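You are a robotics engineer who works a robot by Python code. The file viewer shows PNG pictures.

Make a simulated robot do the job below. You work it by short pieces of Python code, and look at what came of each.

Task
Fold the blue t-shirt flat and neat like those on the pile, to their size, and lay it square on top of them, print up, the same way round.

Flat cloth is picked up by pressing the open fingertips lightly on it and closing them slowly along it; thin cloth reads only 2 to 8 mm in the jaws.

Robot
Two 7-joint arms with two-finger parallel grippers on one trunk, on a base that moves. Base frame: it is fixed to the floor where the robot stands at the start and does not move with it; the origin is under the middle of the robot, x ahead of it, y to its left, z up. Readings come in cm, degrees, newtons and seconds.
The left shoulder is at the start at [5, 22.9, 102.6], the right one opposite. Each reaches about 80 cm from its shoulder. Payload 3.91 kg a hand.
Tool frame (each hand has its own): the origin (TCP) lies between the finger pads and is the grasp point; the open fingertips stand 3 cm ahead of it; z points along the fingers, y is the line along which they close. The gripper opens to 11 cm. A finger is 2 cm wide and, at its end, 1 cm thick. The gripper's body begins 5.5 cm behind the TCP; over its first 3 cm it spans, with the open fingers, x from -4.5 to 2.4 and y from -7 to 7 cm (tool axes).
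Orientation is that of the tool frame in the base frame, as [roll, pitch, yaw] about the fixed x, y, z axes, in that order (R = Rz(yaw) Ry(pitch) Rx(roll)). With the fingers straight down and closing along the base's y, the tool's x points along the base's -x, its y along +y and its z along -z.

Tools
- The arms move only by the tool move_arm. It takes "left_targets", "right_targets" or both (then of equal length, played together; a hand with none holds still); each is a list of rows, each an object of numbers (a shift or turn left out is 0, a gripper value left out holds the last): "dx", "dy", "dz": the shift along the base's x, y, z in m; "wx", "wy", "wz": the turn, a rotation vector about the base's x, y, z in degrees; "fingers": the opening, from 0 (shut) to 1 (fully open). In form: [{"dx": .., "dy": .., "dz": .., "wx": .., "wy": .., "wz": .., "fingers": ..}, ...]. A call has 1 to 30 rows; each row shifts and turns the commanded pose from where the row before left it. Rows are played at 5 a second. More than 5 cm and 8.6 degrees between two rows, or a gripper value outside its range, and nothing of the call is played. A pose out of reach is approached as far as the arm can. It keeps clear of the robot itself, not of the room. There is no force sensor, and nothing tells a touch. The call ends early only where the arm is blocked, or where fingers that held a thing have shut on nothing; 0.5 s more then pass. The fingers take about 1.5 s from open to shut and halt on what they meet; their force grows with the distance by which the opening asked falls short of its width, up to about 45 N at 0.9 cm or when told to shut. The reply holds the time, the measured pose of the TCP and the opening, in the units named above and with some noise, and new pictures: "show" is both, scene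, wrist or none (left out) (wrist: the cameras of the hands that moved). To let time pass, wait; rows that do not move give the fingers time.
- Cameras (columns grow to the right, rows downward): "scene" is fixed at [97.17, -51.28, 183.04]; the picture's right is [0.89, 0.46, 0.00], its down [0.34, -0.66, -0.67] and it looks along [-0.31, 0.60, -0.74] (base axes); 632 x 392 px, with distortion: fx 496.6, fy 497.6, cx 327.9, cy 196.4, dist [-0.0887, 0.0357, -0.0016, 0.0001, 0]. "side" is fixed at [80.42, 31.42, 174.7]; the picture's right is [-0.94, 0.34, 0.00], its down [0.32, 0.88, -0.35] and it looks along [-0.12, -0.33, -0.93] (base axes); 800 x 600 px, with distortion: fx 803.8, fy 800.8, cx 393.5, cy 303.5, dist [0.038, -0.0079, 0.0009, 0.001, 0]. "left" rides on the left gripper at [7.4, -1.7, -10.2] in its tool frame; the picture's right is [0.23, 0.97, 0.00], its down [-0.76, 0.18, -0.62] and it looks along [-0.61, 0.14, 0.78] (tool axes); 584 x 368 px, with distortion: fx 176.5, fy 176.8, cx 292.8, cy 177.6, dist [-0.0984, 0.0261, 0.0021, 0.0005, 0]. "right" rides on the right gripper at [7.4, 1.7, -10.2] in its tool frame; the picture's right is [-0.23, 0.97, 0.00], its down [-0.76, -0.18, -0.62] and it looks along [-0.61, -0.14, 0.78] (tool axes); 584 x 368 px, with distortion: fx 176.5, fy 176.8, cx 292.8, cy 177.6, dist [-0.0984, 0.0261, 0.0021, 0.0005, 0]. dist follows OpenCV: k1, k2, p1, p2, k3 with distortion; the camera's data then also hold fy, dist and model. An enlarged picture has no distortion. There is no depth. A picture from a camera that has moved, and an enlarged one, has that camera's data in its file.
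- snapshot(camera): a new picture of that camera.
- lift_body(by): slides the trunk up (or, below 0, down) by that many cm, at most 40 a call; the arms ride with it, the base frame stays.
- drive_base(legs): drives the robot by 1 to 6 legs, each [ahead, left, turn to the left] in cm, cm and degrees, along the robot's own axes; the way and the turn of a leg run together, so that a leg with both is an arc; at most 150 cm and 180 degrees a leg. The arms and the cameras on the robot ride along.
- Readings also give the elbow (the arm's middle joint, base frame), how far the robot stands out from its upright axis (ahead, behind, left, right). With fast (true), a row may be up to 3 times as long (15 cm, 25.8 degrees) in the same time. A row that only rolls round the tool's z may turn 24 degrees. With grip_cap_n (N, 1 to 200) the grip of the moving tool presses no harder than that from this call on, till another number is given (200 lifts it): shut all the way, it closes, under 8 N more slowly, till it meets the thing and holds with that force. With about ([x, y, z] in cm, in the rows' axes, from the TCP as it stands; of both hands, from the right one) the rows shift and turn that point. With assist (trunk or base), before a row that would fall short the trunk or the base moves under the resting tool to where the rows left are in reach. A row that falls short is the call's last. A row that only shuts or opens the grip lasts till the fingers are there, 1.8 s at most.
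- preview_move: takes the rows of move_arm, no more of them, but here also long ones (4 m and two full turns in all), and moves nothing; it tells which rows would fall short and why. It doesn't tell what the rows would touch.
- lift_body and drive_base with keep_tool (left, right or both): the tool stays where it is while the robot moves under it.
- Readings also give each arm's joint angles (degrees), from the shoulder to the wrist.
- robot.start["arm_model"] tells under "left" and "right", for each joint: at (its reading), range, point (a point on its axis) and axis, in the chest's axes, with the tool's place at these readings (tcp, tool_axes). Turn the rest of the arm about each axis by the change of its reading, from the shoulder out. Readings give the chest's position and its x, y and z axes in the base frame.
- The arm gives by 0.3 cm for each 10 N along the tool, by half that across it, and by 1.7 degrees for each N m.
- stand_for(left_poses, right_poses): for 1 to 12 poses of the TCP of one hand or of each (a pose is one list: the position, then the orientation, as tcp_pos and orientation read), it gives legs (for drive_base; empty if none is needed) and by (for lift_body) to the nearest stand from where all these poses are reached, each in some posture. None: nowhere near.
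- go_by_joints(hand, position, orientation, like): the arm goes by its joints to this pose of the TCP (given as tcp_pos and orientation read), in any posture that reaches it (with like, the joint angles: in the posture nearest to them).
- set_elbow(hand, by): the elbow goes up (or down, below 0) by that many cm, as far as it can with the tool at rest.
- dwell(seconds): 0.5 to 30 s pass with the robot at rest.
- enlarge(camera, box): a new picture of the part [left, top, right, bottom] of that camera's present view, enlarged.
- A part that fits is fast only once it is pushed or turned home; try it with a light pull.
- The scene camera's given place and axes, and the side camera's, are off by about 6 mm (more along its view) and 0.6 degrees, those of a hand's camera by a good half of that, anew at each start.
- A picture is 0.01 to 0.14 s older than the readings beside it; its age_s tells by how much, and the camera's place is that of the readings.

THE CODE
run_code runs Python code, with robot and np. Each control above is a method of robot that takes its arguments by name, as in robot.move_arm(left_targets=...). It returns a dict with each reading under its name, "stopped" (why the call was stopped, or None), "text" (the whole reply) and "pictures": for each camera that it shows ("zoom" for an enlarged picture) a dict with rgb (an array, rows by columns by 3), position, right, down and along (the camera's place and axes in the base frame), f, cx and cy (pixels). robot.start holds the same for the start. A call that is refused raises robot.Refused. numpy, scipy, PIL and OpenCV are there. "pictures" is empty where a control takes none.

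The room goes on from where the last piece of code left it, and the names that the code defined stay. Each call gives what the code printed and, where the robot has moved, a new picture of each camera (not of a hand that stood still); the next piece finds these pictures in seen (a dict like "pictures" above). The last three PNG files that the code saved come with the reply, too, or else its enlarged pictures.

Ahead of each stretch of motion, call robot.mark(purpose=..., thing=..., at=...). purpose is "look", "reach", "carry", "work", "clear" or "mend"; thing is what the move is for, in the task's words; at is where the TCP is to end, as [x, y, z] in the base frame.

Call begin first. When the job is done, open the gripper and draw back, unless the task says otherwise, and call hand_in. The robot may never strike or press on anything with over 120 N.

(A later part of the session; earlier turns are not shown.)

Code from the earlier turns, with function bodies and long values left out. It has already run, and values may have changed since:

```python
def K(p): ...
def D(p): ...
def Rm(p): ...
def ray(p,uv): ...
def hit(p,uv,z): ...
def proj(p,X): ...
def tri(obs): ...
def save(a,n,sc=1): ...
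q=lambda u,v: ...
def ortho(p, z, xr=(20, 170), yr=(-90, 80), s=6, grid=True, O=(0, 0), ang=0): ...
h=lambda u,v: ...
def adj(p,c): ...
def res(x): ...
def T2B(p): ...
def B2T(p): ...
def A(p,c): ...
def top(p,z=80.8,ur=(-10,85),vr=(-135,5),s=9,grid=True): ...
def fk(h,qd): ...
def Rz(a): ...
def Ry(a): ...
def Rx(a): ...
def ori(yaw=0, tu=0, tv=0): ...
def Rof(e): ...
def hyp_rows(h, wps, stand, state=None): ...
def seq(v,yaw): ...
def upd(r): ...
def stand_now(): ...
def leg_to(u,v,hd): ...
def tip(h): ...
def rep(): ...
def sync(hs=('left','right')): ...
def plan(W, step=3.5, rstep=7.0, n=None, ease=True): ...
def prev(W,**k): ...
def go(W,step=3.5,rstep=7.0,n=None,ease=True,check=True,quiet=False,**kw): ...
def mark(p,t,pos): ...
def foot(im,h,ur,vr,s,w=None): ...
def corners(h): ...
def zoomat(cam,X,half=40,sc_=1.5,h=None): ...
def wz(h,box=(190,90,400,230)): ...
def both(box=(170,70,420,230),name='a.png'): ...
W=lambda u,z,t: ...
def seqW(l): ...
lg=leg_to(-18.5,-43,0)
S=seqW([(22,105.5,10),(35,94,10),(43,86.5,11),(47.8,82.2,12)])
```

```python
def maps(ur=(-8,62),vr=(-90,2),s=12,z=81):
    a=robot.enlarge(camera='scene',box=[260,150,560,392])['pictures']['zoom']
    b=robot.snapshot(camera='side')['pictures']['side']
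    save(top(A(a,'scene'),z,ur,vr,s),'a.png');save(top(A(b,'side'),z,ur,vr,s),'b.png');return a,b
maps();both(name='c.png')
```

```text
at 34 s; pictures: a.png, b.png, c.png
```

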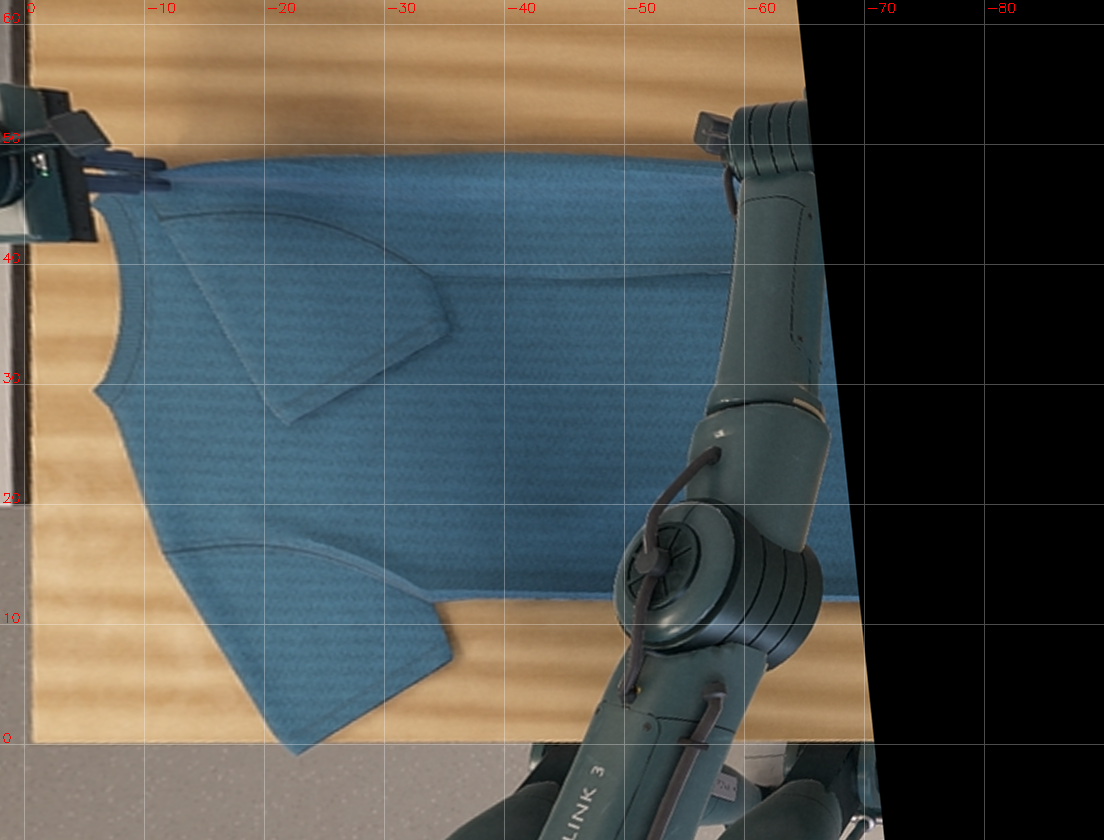

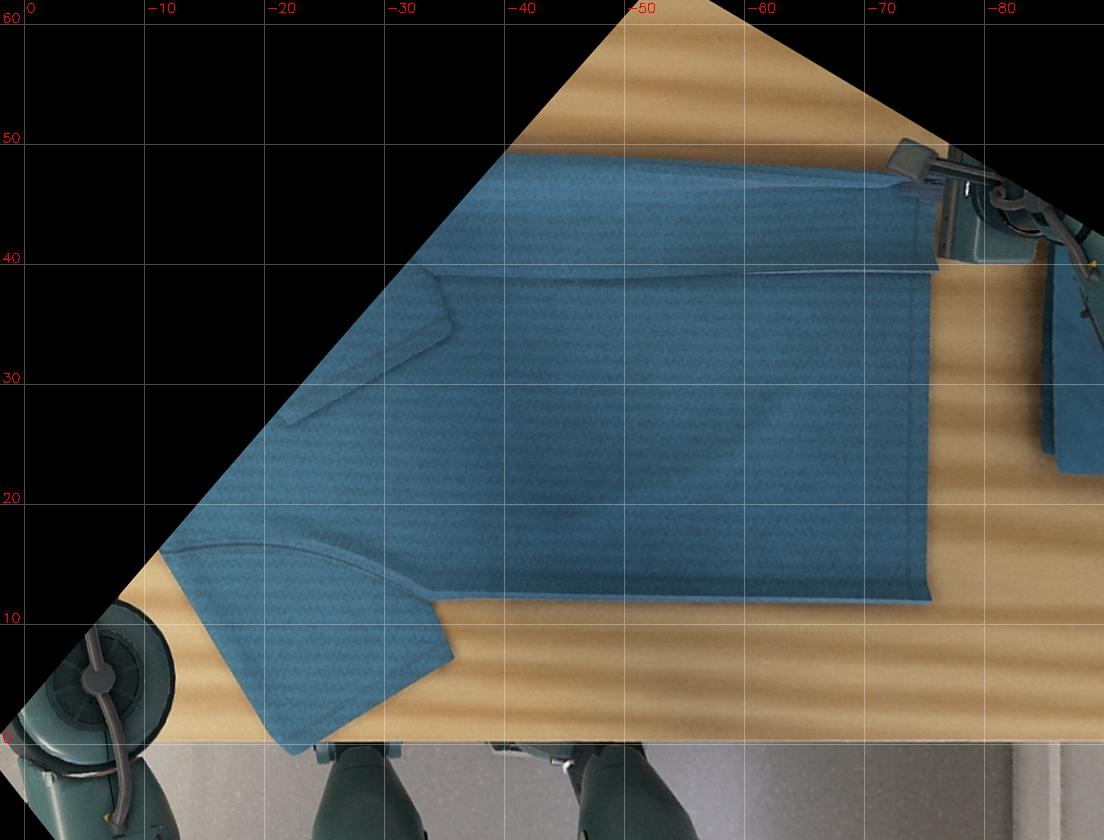

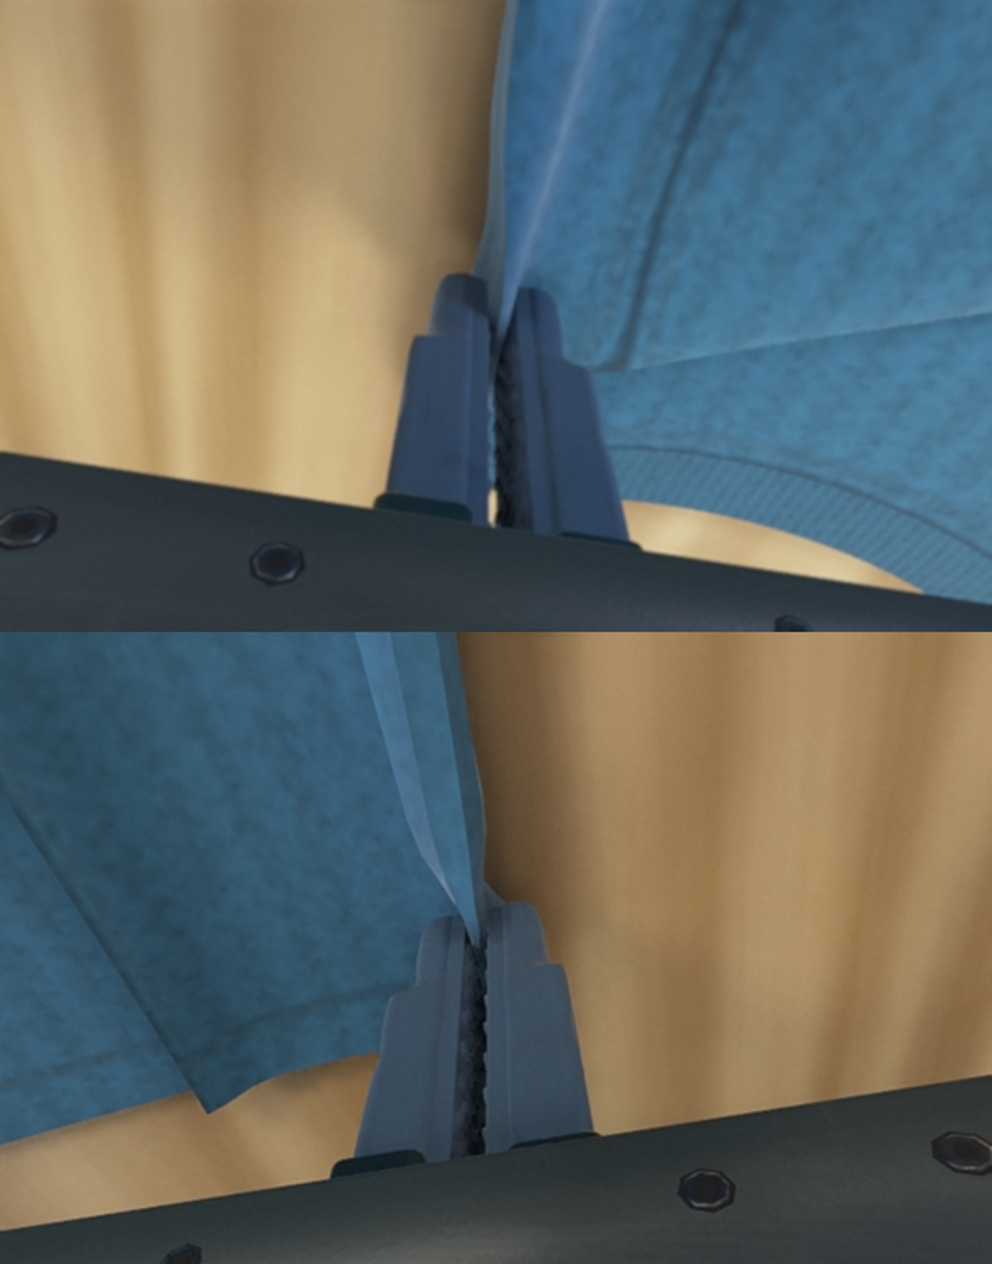

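```python
def prevw(W):
    o={h+'_targets':hyp_rows(h,[(w[0],w[1]) for w in W[h]],stand_now()) for h in W}
    print(robot.preview_move(**o)['text'])
for yaw in (121,110):
    prevw({'left':[([49.3,-12.65,82.6],ori(90,15)),([46,-14,90],ori(90,12)),([25,-20,95],ori(100)),([4.8,-25.1,86],ori(yaw)),([4.8,-25.1,80.3],ori(yaw)),([22,-24,97],ori(90)),([39,-24,82],ori(180-yaw))],
       'right':[([49.3,-74.25,82.6],ori(-90,15)),([46,-74,90],ori(-90,12)),([30,-73,93],ori(-90)),([15.5,-72.5,86],ori(-90)),([15.5,-72.5,80.3],ori(-90)),([22,-72.5,86],ori(-90)),([28,-72.5,82],ori(-90))]})
```

```text
left hand would fall short: row 4 (row 4: joint 6, 7 at its end (1 is at the shoulder); short by 4.5 cm and 4.0 degrees; another posture of the arm reaches the last pose; with assist the robot looks for a place from which the rows are in reach)
every row is in reach
at 34 s; pictures: scene, side
```

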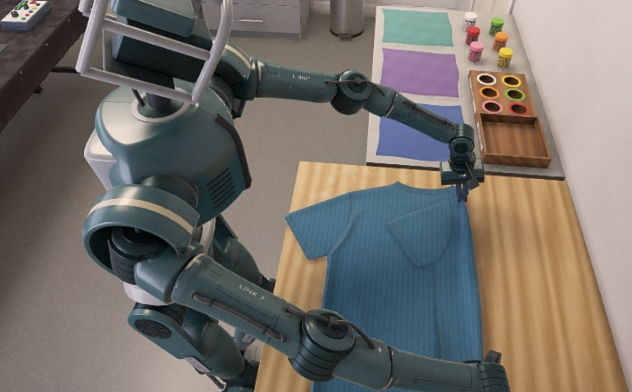

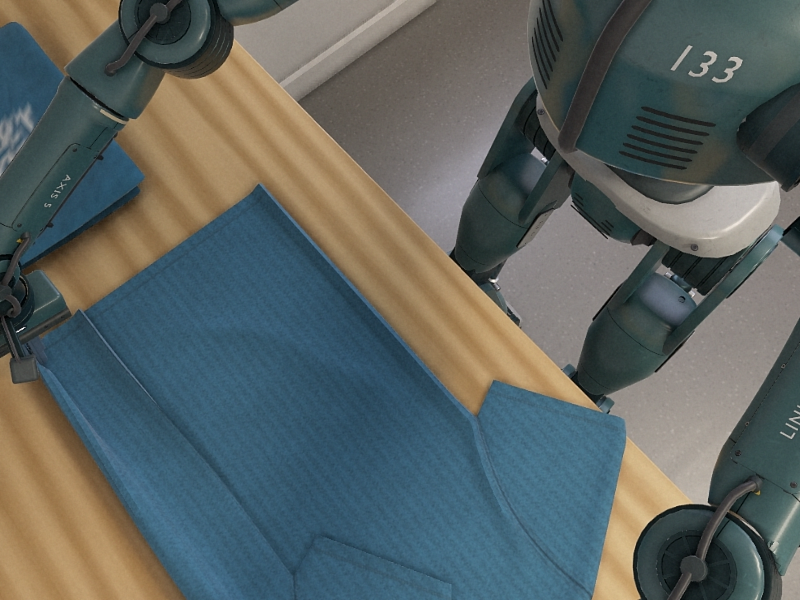

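```python
mark('clear','blue t-shirt',[47,-12.7,90])
r=go({'left':[([49.3,-12.65,82.5],ori(90,15),.5)],'right':[([49.3,-74.25,82.5],ori(-90,15),.5)]},n=5,ease=False,quiet=True)
r=go({'left':[([49.2,-12.65,86],ori(90,14)),([45,-13.5,91],ori(92,11))],'right':[([49.2,-74.25,86],ori(-90,14)),([45,-74,91],ori(-90,11))]},step=3)
```

```text
left err [ 0.   -0.01 -0.02]
right err [-0.04  0.   -0.07]
t 36.9 stopped None stand [-18.56 -42.96   0.1  122.58] [67.0, 30.0, 45.0, 46.0]
left tip [ 44.93 -13.48  91.01] z [ 0.2   0.   -0.98] y [-0.98 -0.03 -0.2 ] grip 5.47 q [92.1, 31.8, -117.4, 56.9, 101.6, -58.9, 115.5] elbow [ 13.54  -5.07 122.61]
right tip [ 44.96 -74.03  91.02] z [ 0.19 -0.   -0.98] y [ 0.98 -0.    0.19] grip 5.47 q [91.1, 34.4, -115.1, 56.5, -79.6, 59.8, -68.4] elbow [ 13.23 -81.73 122.19]
left err [-0.07  0.02  0.01]
right err [-0.04 -0.03  0.02]
at 37 s; pictures: scene, right, left, side
```

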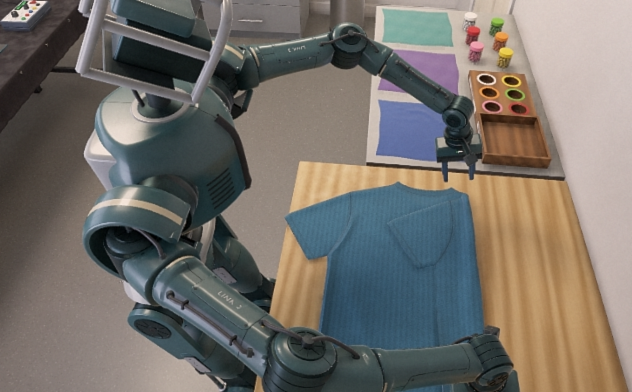

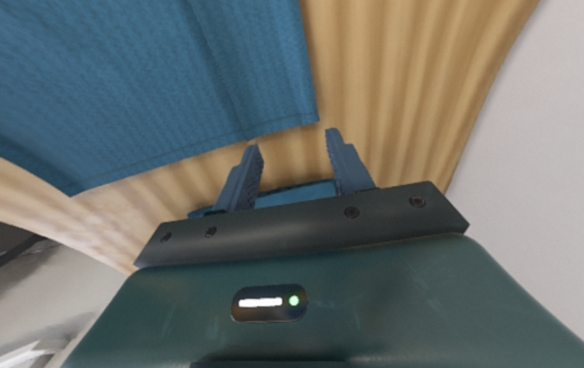

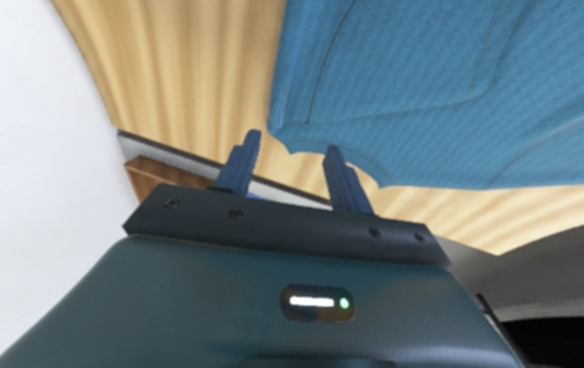

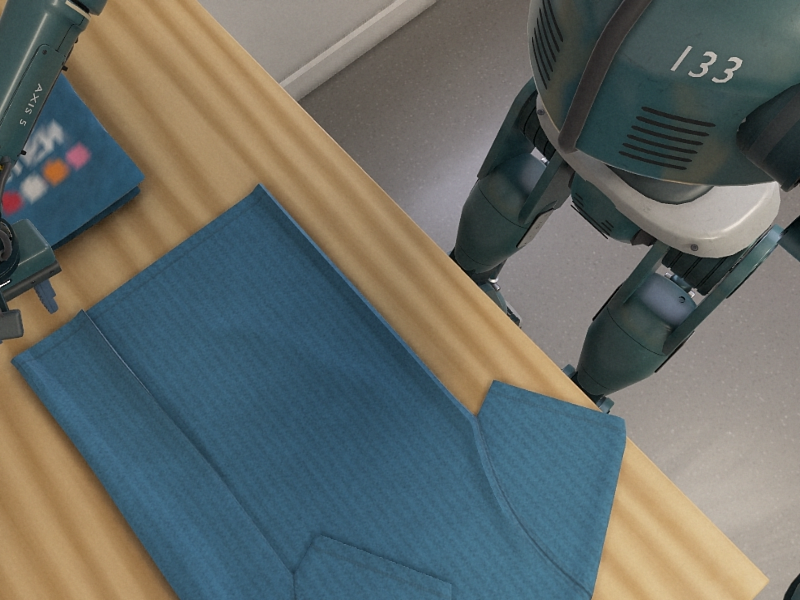

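```python
maps(z=81.2);save(zoomat('side',[14,-66,81],70,1.5)[0],'c.png')
```

```text
at 37 s; pictures: a.png, b.png, c.png
```

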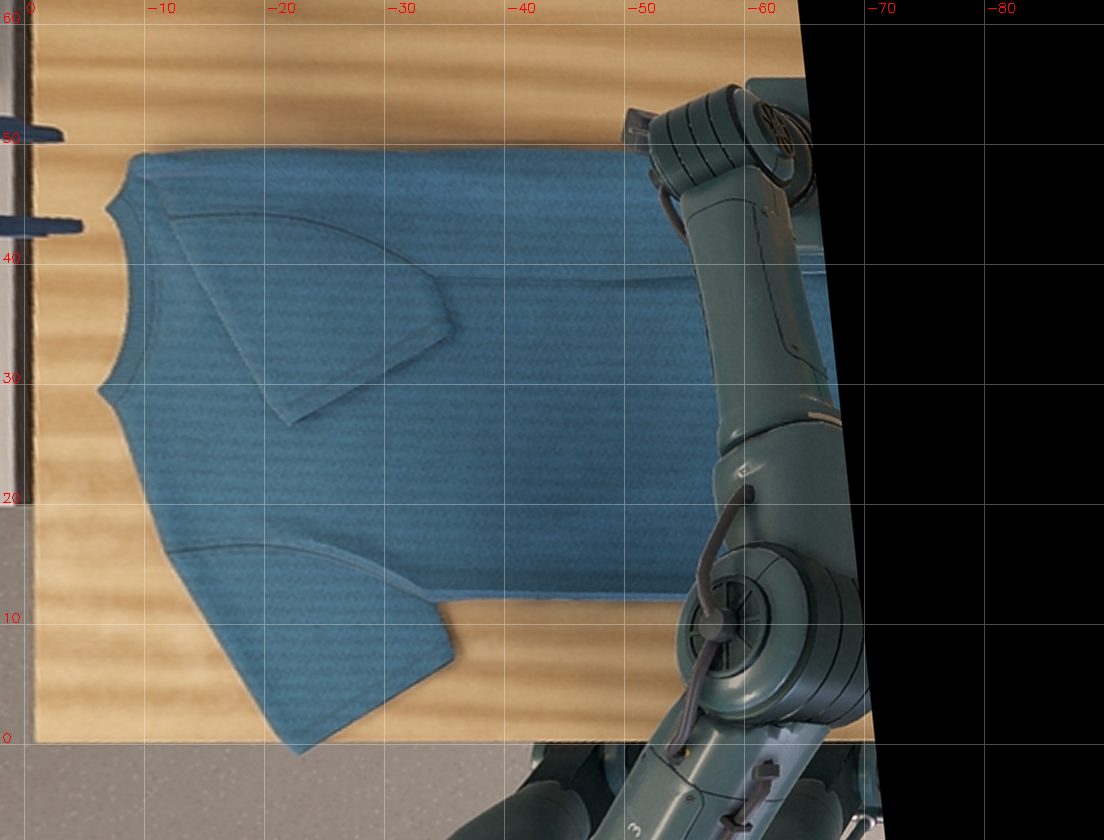

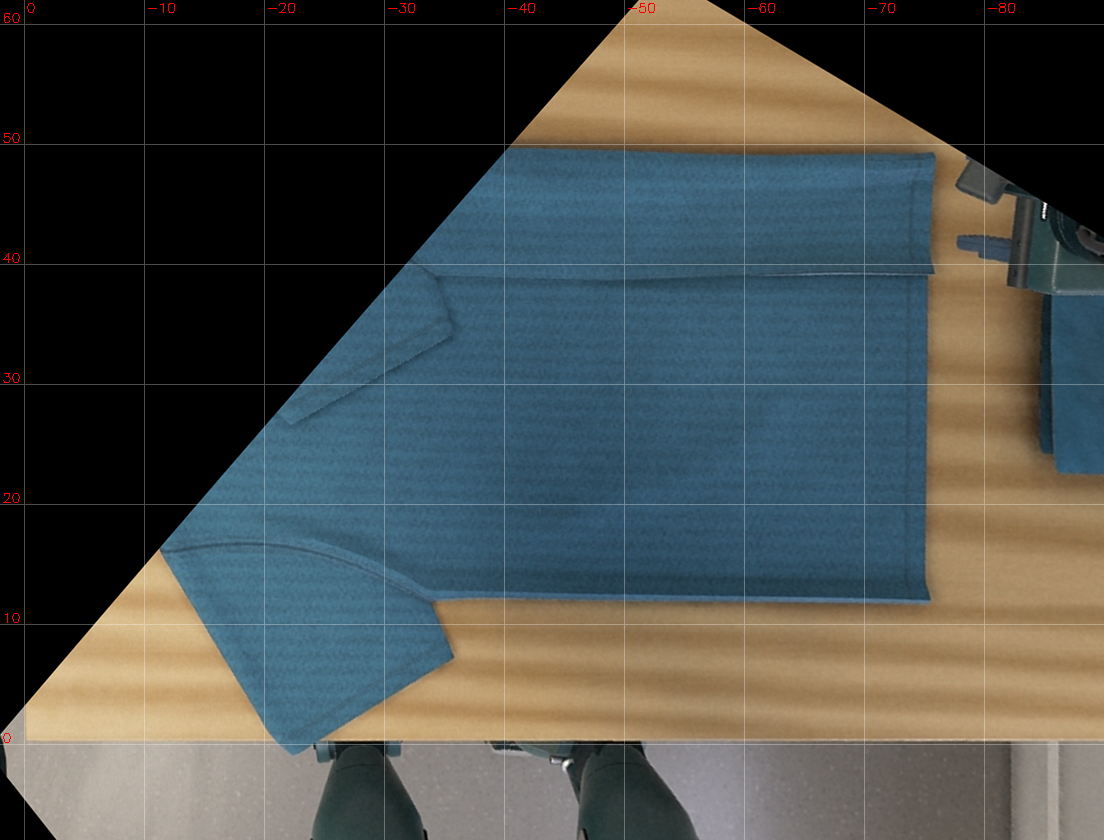

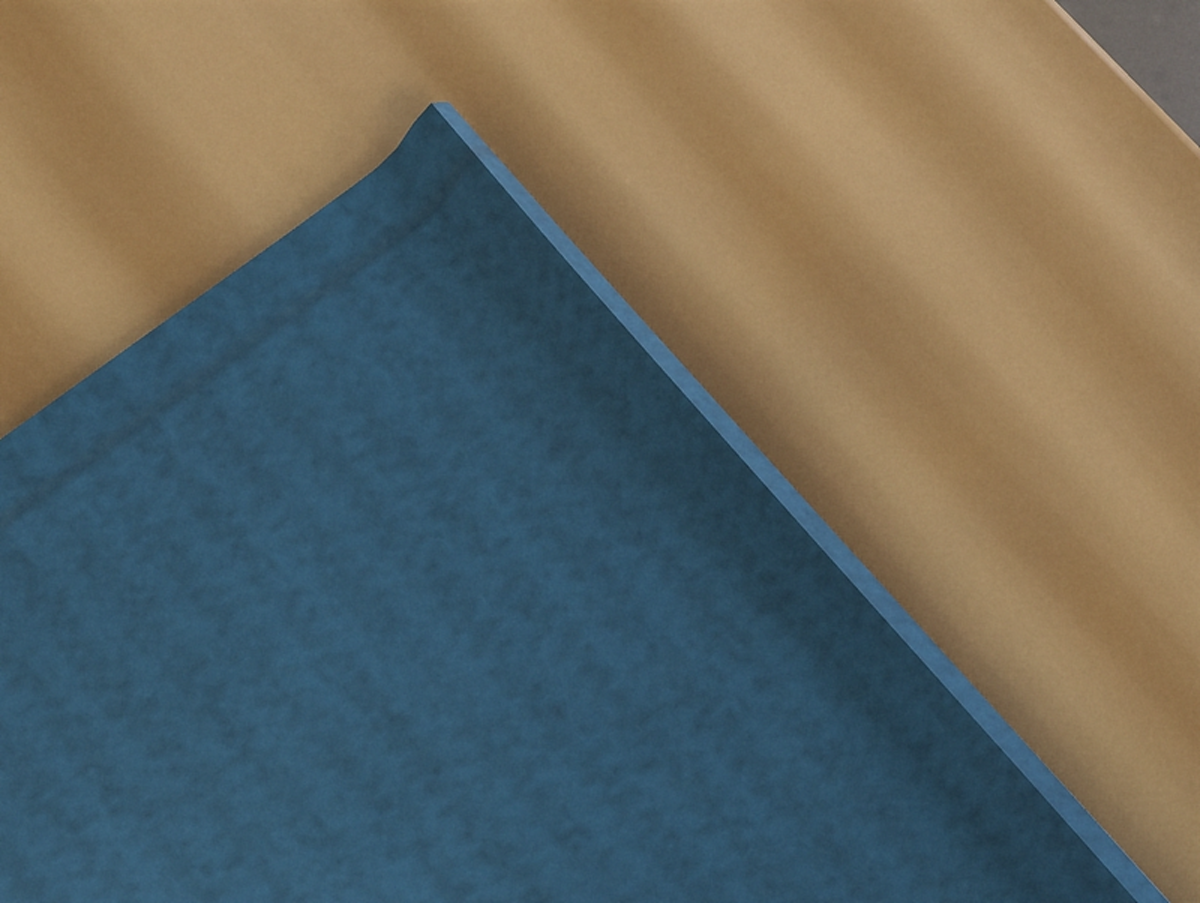

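```python
mark('reach','blue t-shirt',[5.3,-26.6,80.3])
r=go({'left':[([25,-20,92],ori(100,4),.45),([8,-26,88],ori(109),.42),([5.3,-26.6,84],ori(110),.42)],
      'right':[([30,-73.2,91],ori(-90,4),.46),([16,-72.6,87.5],ori(-90),.46),([14.1,-72.5,84],ori(-90),.46)]},step=3.8)
def handmap(h,z=80.8,du=14,dv=14,s=24,pic=None):
    p,_=tip(h);ur=(p[0]-du,p[0]+du);vr=(p[1]-dv,p[1]+dv)
    pic=pic or robot.snapshot(camera=h)['pictures'][h]
    return foot(top(pic,z,ur,vr,s),h,ur,vr,s)
save(np.hstack([handmap('left'),handmap('right')[:672,:672]]) if False else np.hstack([handmap('left')[:670,:670],handmap('right')[:670,:670]]),'a.png')
save(zoomat('side',tip('right')[0],60,1.3,'right')[0],'b.png')
```

```text
t 40.7 stopped None stand [-18.55 -42.95   0.1  122.55] [38.0, 30.0, 49.0, 58.0]
left tip [  5.24 -26.51  83.96] z [ 0.    0.01 -1.  ] y [-0.94 -0.34 -0.01] grip 4.57 q [7.6, 39.6, -46.3, 137.3, 33.6, -108.4, 172.4] elbow [-9.13 -1.36 98.1 ]
right tip [ 14.01 -72.54  84.  ] z [ 0. -0. -1.] y [1. 0. 0.] grip 5.15 q [86.9, 69.2, -122.1, 122.9, -112.1, 61.9, -30.0] elbow [ -0.76 -94.1  120.8 ]
left err [-0.06  0.09 -0.04]
right err [-0.09 -0.04  0.  ]
at 41 s; pictures: scene, right, left, side, a.png, b.png
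```

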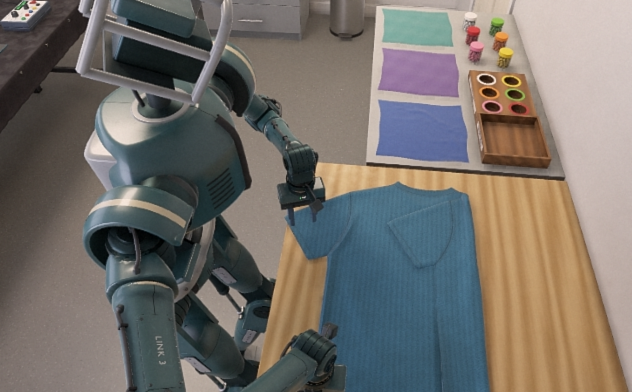

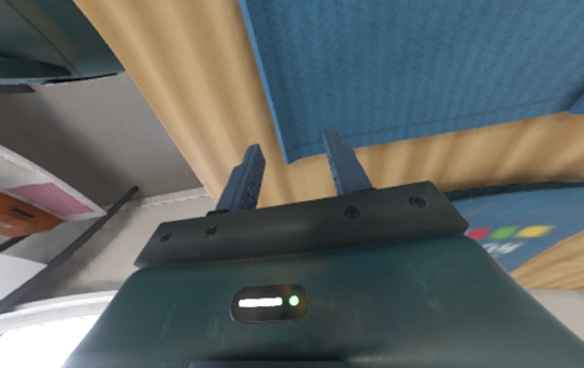

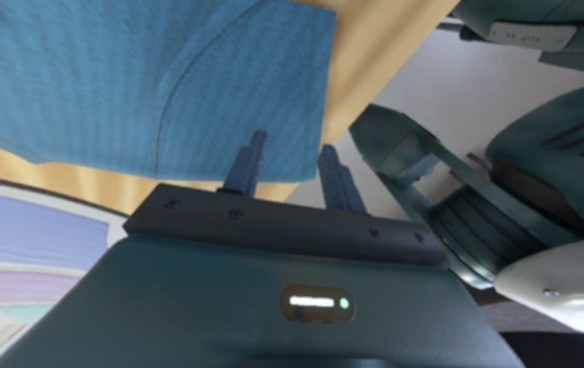

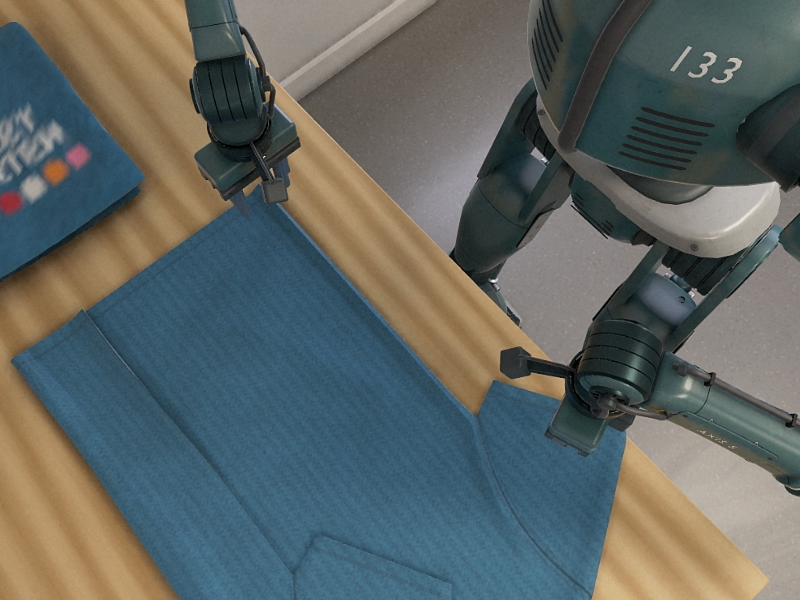

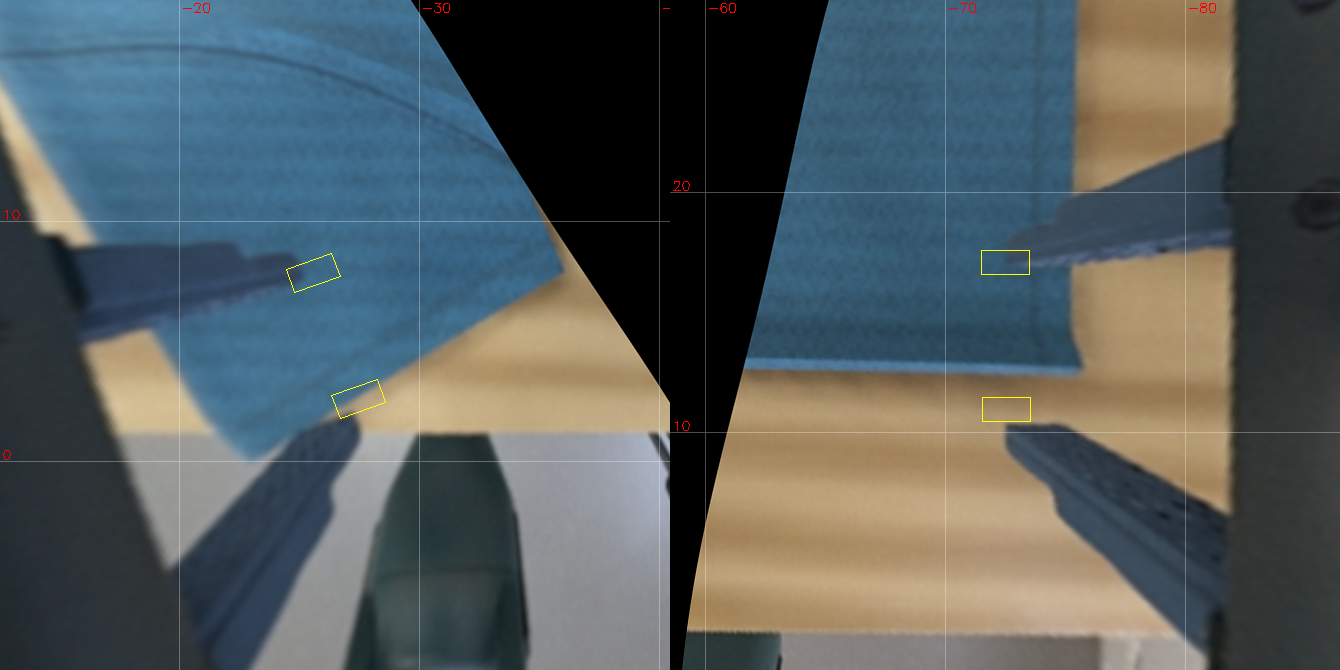

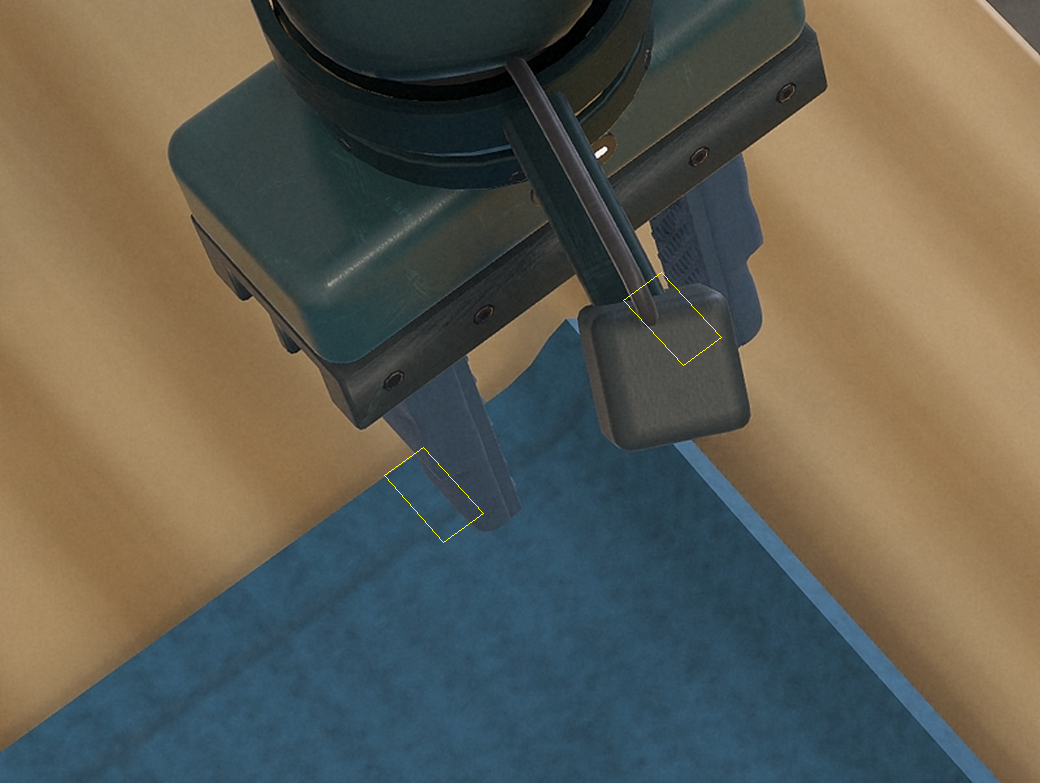

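```python
mark('reach','blue t-shirt',[6,-26.4,80.3])
r=go({'left':[([6.0,-26.3,82],ori(107)),([6.0,-26.3,80.2],ori(107))],'right':[([14.6,-72.5,82],ori(-90)),([14.6,-72.5,80.2],ori(-90))]},n=4)
both()
```

```text
t 42.0 stopped None stand [-18.57 -42.95   0.1  122.55] [38.0, 30.0, 49.0, 57.0]
left tip [  5.96 -26.24  80.3 ] z [ 0.    0.01 -1.  ] y [-0.96 -0.29 -0.01] grip 4.57 q [6.1, 40.4, -48.2, 131.2, 30.9, -101.2, 167.0] elbow [-9.78 -1.11 98.2 ]
right tip [ 14.62 -72.51  80.22] z [ 0.01 -0.   -1.  ] y [1.   0.   0.01] grip 5.15 q [81.6, 65.0, -122.8, 117.3, -115.2, 56.9, -28.8] elbow [  1.   -93.16 119.29]
left err [-0.04  0.06  0.1 ]
right err [ 0.02 -0.01  0.02]
at 42 s; pictures: scene, right, left, side, a.png
```

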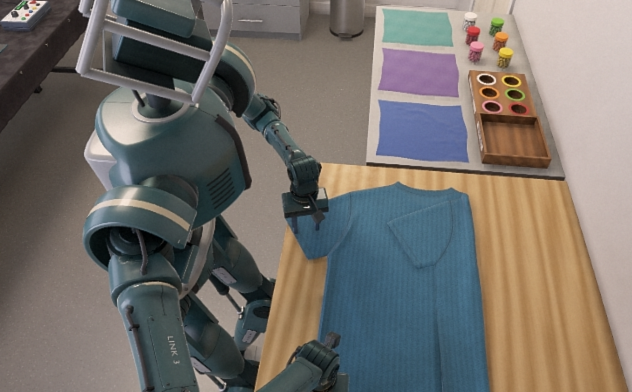

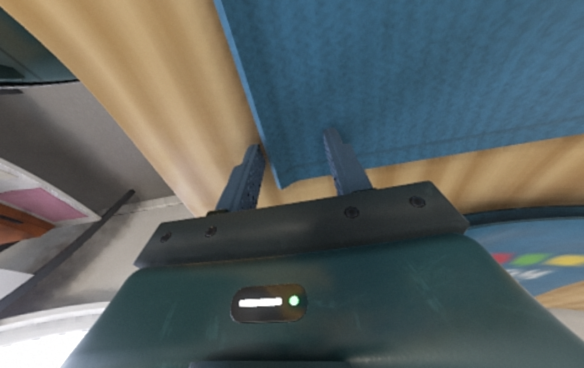

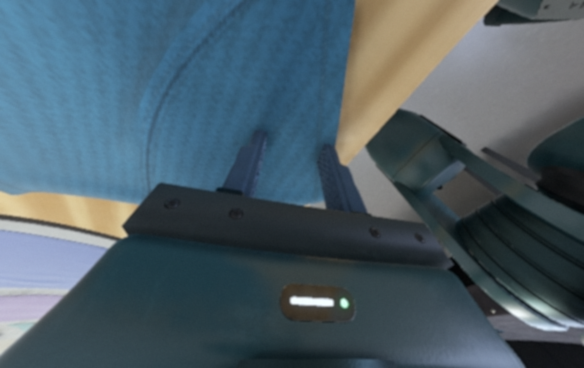

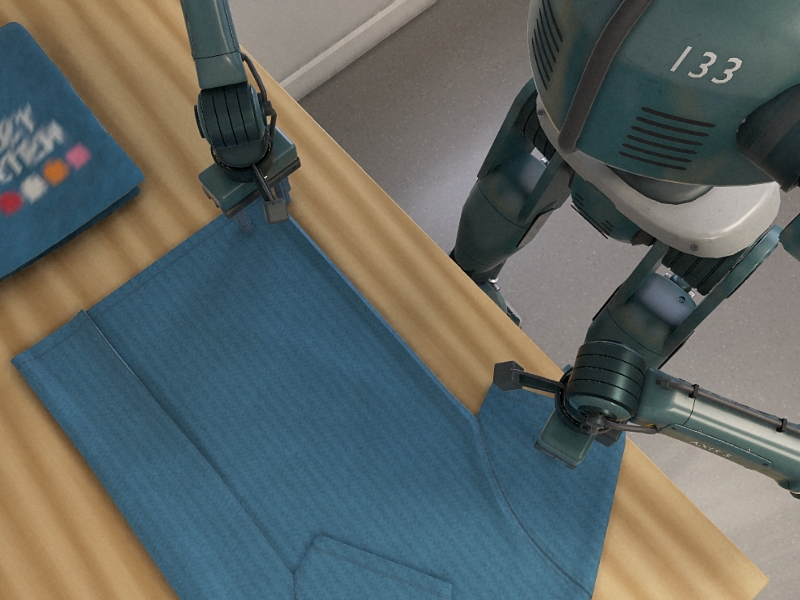

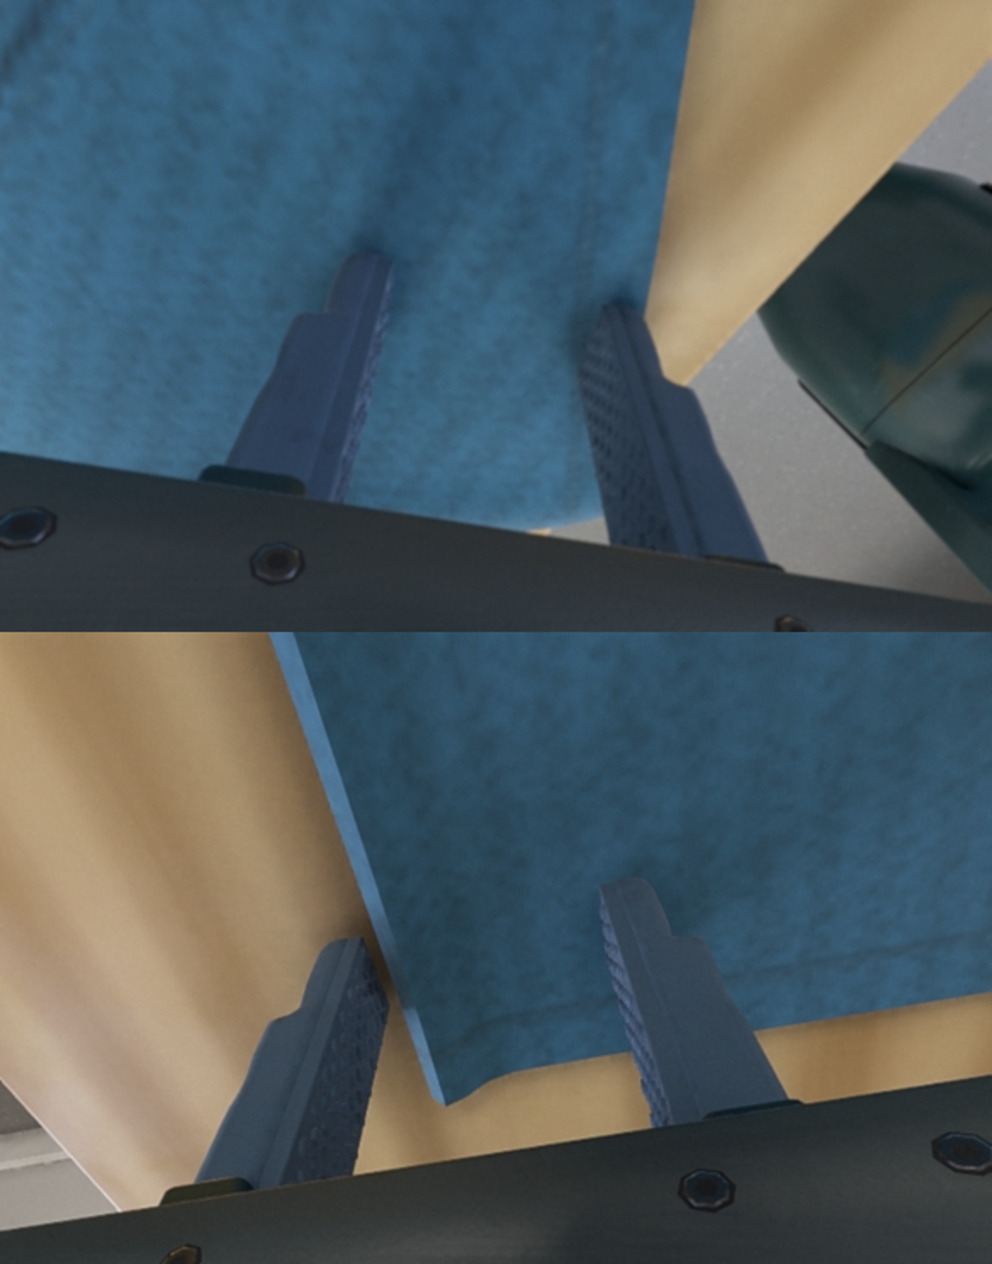

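```python
zr=80.2
for i in range(3):
    zr-=.3 if i==0 else .2
    r=go({'left':[([6.0,-26.3,80.03],None)],'right':[([14.6,-72.5,zr],None)]},n=1,quiet=True,check=False)
    if tip('right')[0][2]-zr>.14: break
print(zr)
mark('work','blue t-shirt',[8,-25.7,80.3])
n=np.array([np.cos(np.radians(17)),np.sin(np.radians(17)),0])
r=go({'left':[(np.array([6.0,-26.3,80.05])+2.0*n,None,0)],'right':[([16.9,-72.5,zr],None,0)]},n=8,ease=False)
both()
```

```text
left err [-0.04  0.06  0.25]
right err [0.02 0.01 0.19]
79.9
t 44.4 stopped None stand [-18.63 -42.95   0.1  122.53] [41.0, 30.0, 49.0, 57.0]
left tip [  7.81 -25.76  80.28] z [-0. -0. -1.] y [-0.96 -0.29  0.  ] grip 0.32 q [7.9, 40.2, -46.1, 128.6, 33.7, -100.5, 164.6] elbow [-9.05 -1.08 98.4 ]
right tip [ 16.84 -72.53  80.11] z [-0. -0. -1.] y [ 1.  0. -0.] grip 0.5 q [81.6, 62.4, -121.3, 112.6, -111.2, 56.6, -32.2] elbow [  2.23 -92.49 119.18]
left err [-0.11 -0.04  0.23]
right err [-0.06 -0.03  0.21]
at 44 s; pictures: scene, right, left, side, a.png
```

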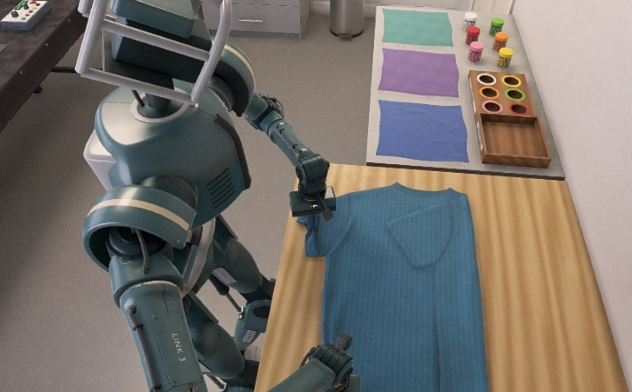

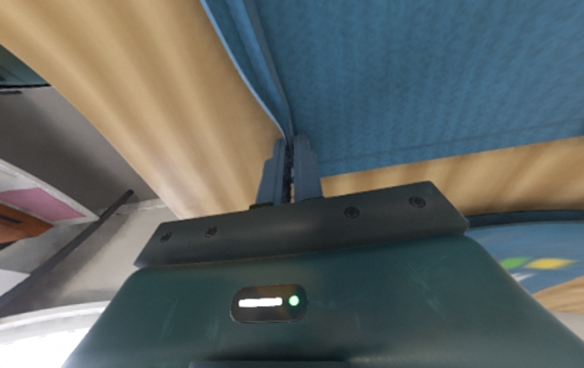

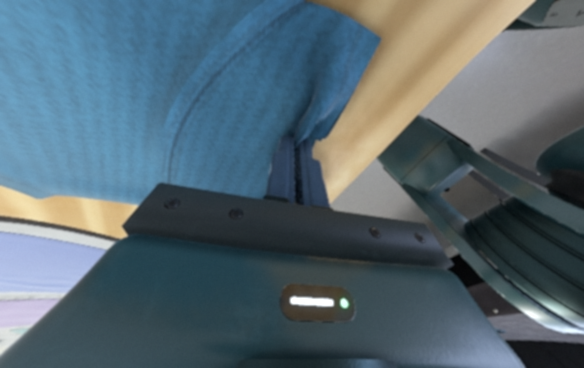

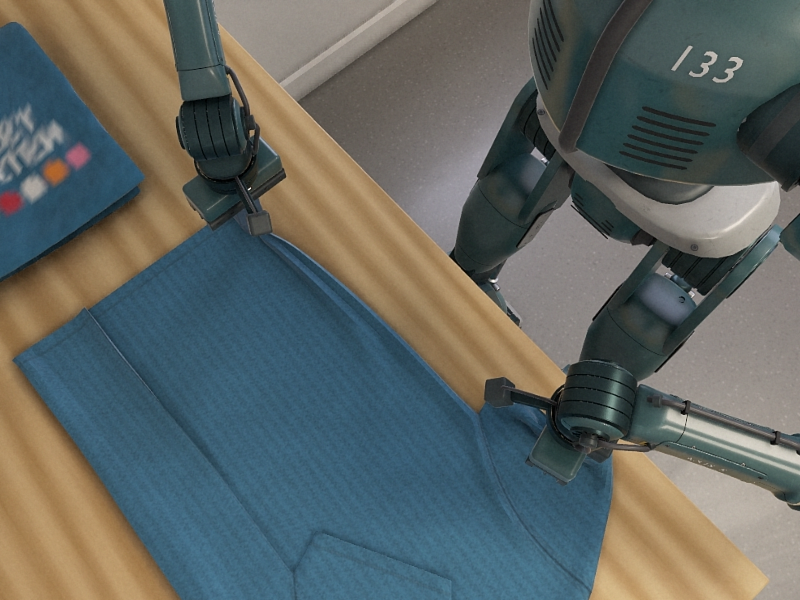

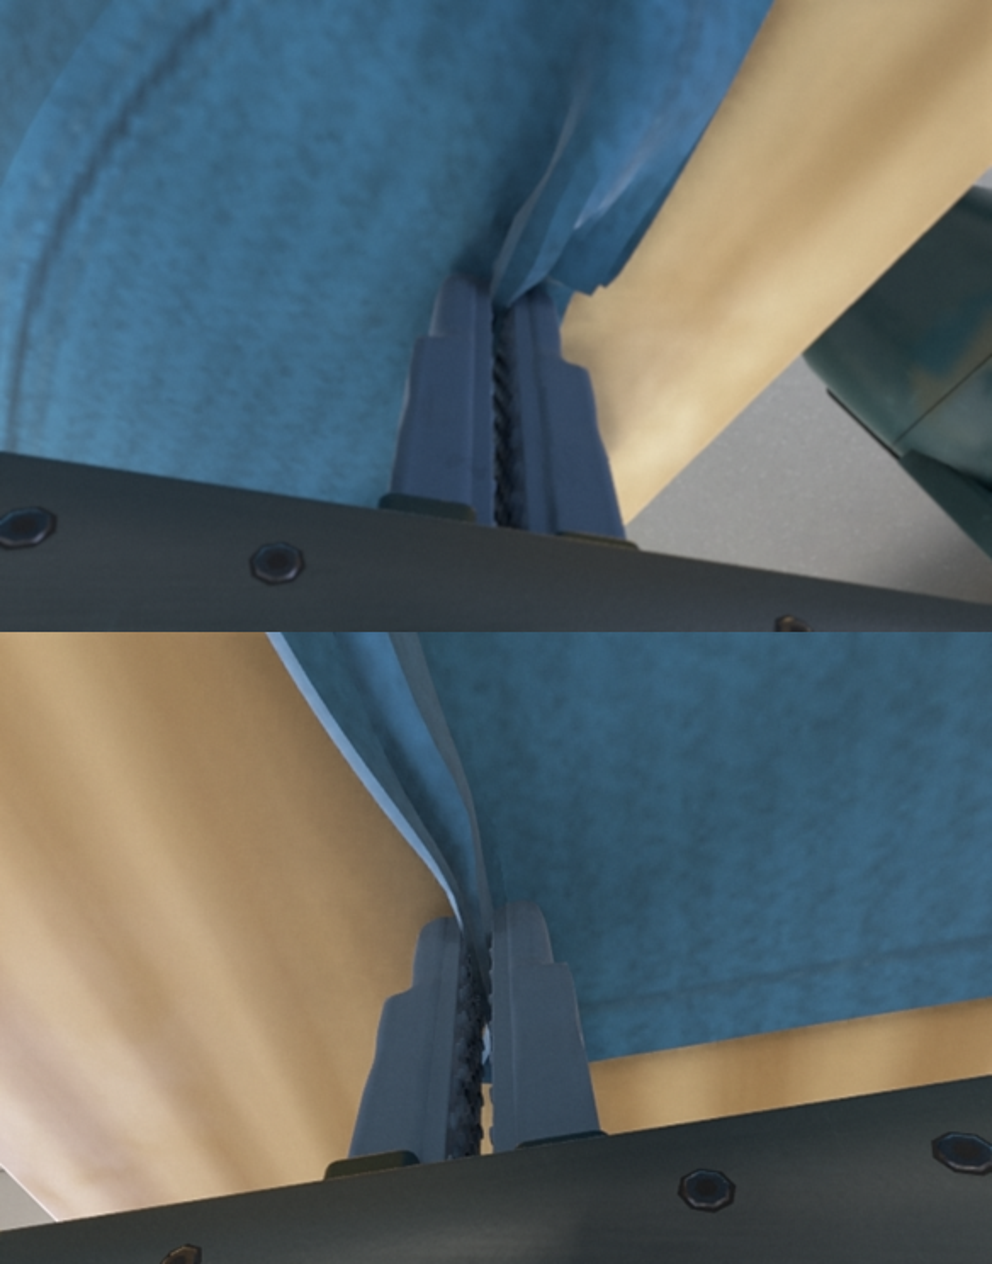

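```python
mark('work','blue t-shirt',[35.4,-25.8,82.8])
Lw=[];Rw=[]
for th in (25,55,90,120,148,171):
    c,s_=np.cos(np.radians(th)),np.sin(np.radians(th));k=max(0,(th-70)/101)
    Lw.append(([21.8-13.8*c,-25.7,80.3+13.2*s_+.6*th/171],ori(107-34*th/171,-14*k)))
    Rw.append(([21.8-4.85*c,-72.55,80.1+4.7*s_+1.3*th/171],ori(-90,-30*k)))
print(Lw[-1][0],Rw[-1][0])
r=go({'left':Lw,'right':Rw},step=2.2,rstep=4)
```

```text
[np.float64(35.4300991002129), -25.7, np.float64(82.96493493853104)] [np.float64(26.59028845188642), -72.55, np.float64(82.13524198568908)]
t 49.1 stopped None stand [-18.56 -42.99   0.1  122.55] [64.0, 30.0, 36.0, 45.0]
left tip [ 35.4  -25.71  82.95] z [-0.24  0.   -0.97] y [-0.93  0.29  0.23] grip 0.29 q [63.1, 15.6, -68.4, 46.9, 68.3, -94.2, 100.8] elbow [ 13.67 -13.39 109.49]
right tip [ 26.54 -72.51  82.12] z [-0.5  -0.   -0.87] y [ 0.87 -0.   -0.5 ] grip 0.47 q [78.3, 32.8, -114.1, 56.2, -69.5, 87.3, -69.9] elbow [ 12.99 -80.95 116.2 ]
left err [-0.03 -0.01 -0.02]
right err [-0.05  0.04 -0.01]
at 49 s; pictures: scene, right, left, side
```

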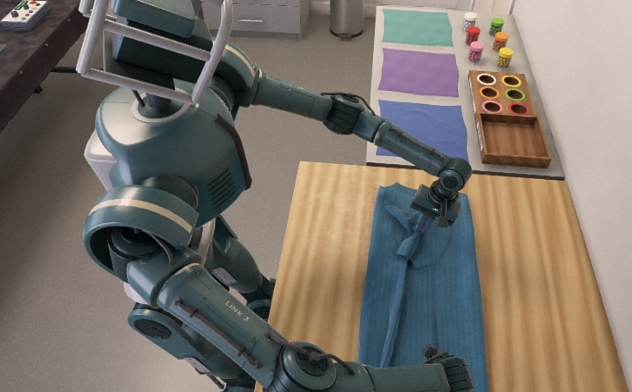

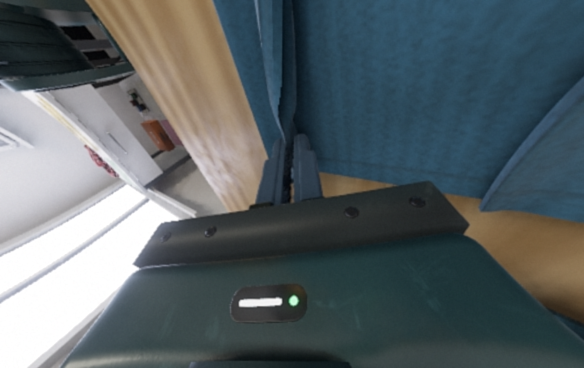

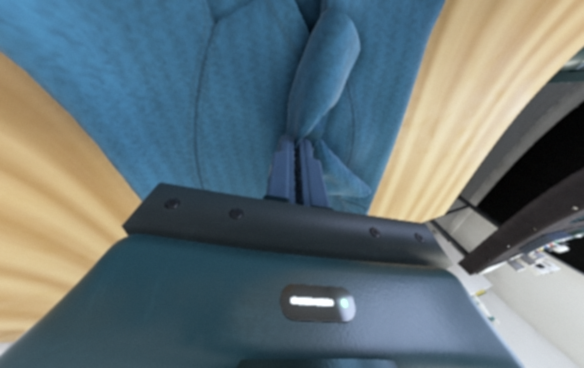

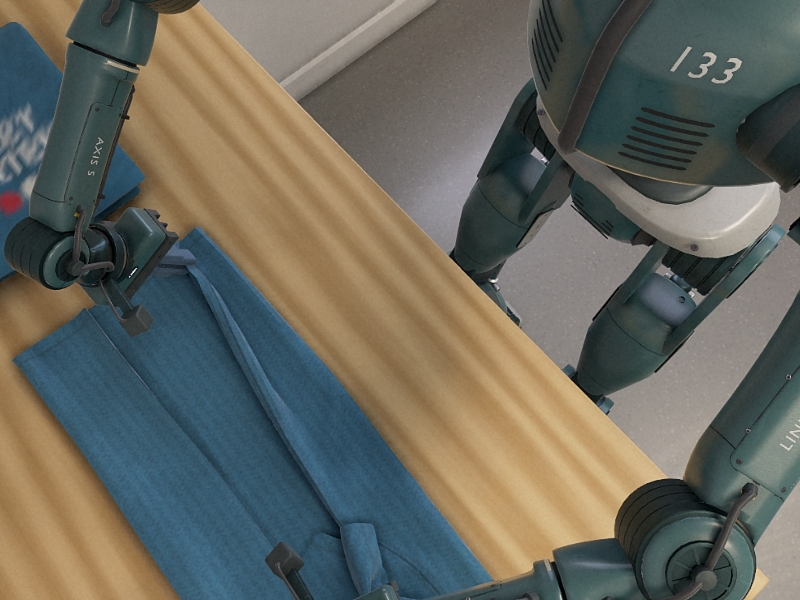

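```python
maps(z=81.2,ur=(10,60))
a=zoomat('scene',[33,-25,82],45,1.2)[0];b=zoomat('side',[28,-55,82],130,1.0)[0]
save(a,'a.png');save(b,'c.png')
```

```text
at 50 s; pictures: b.png, a.png, c.png
```

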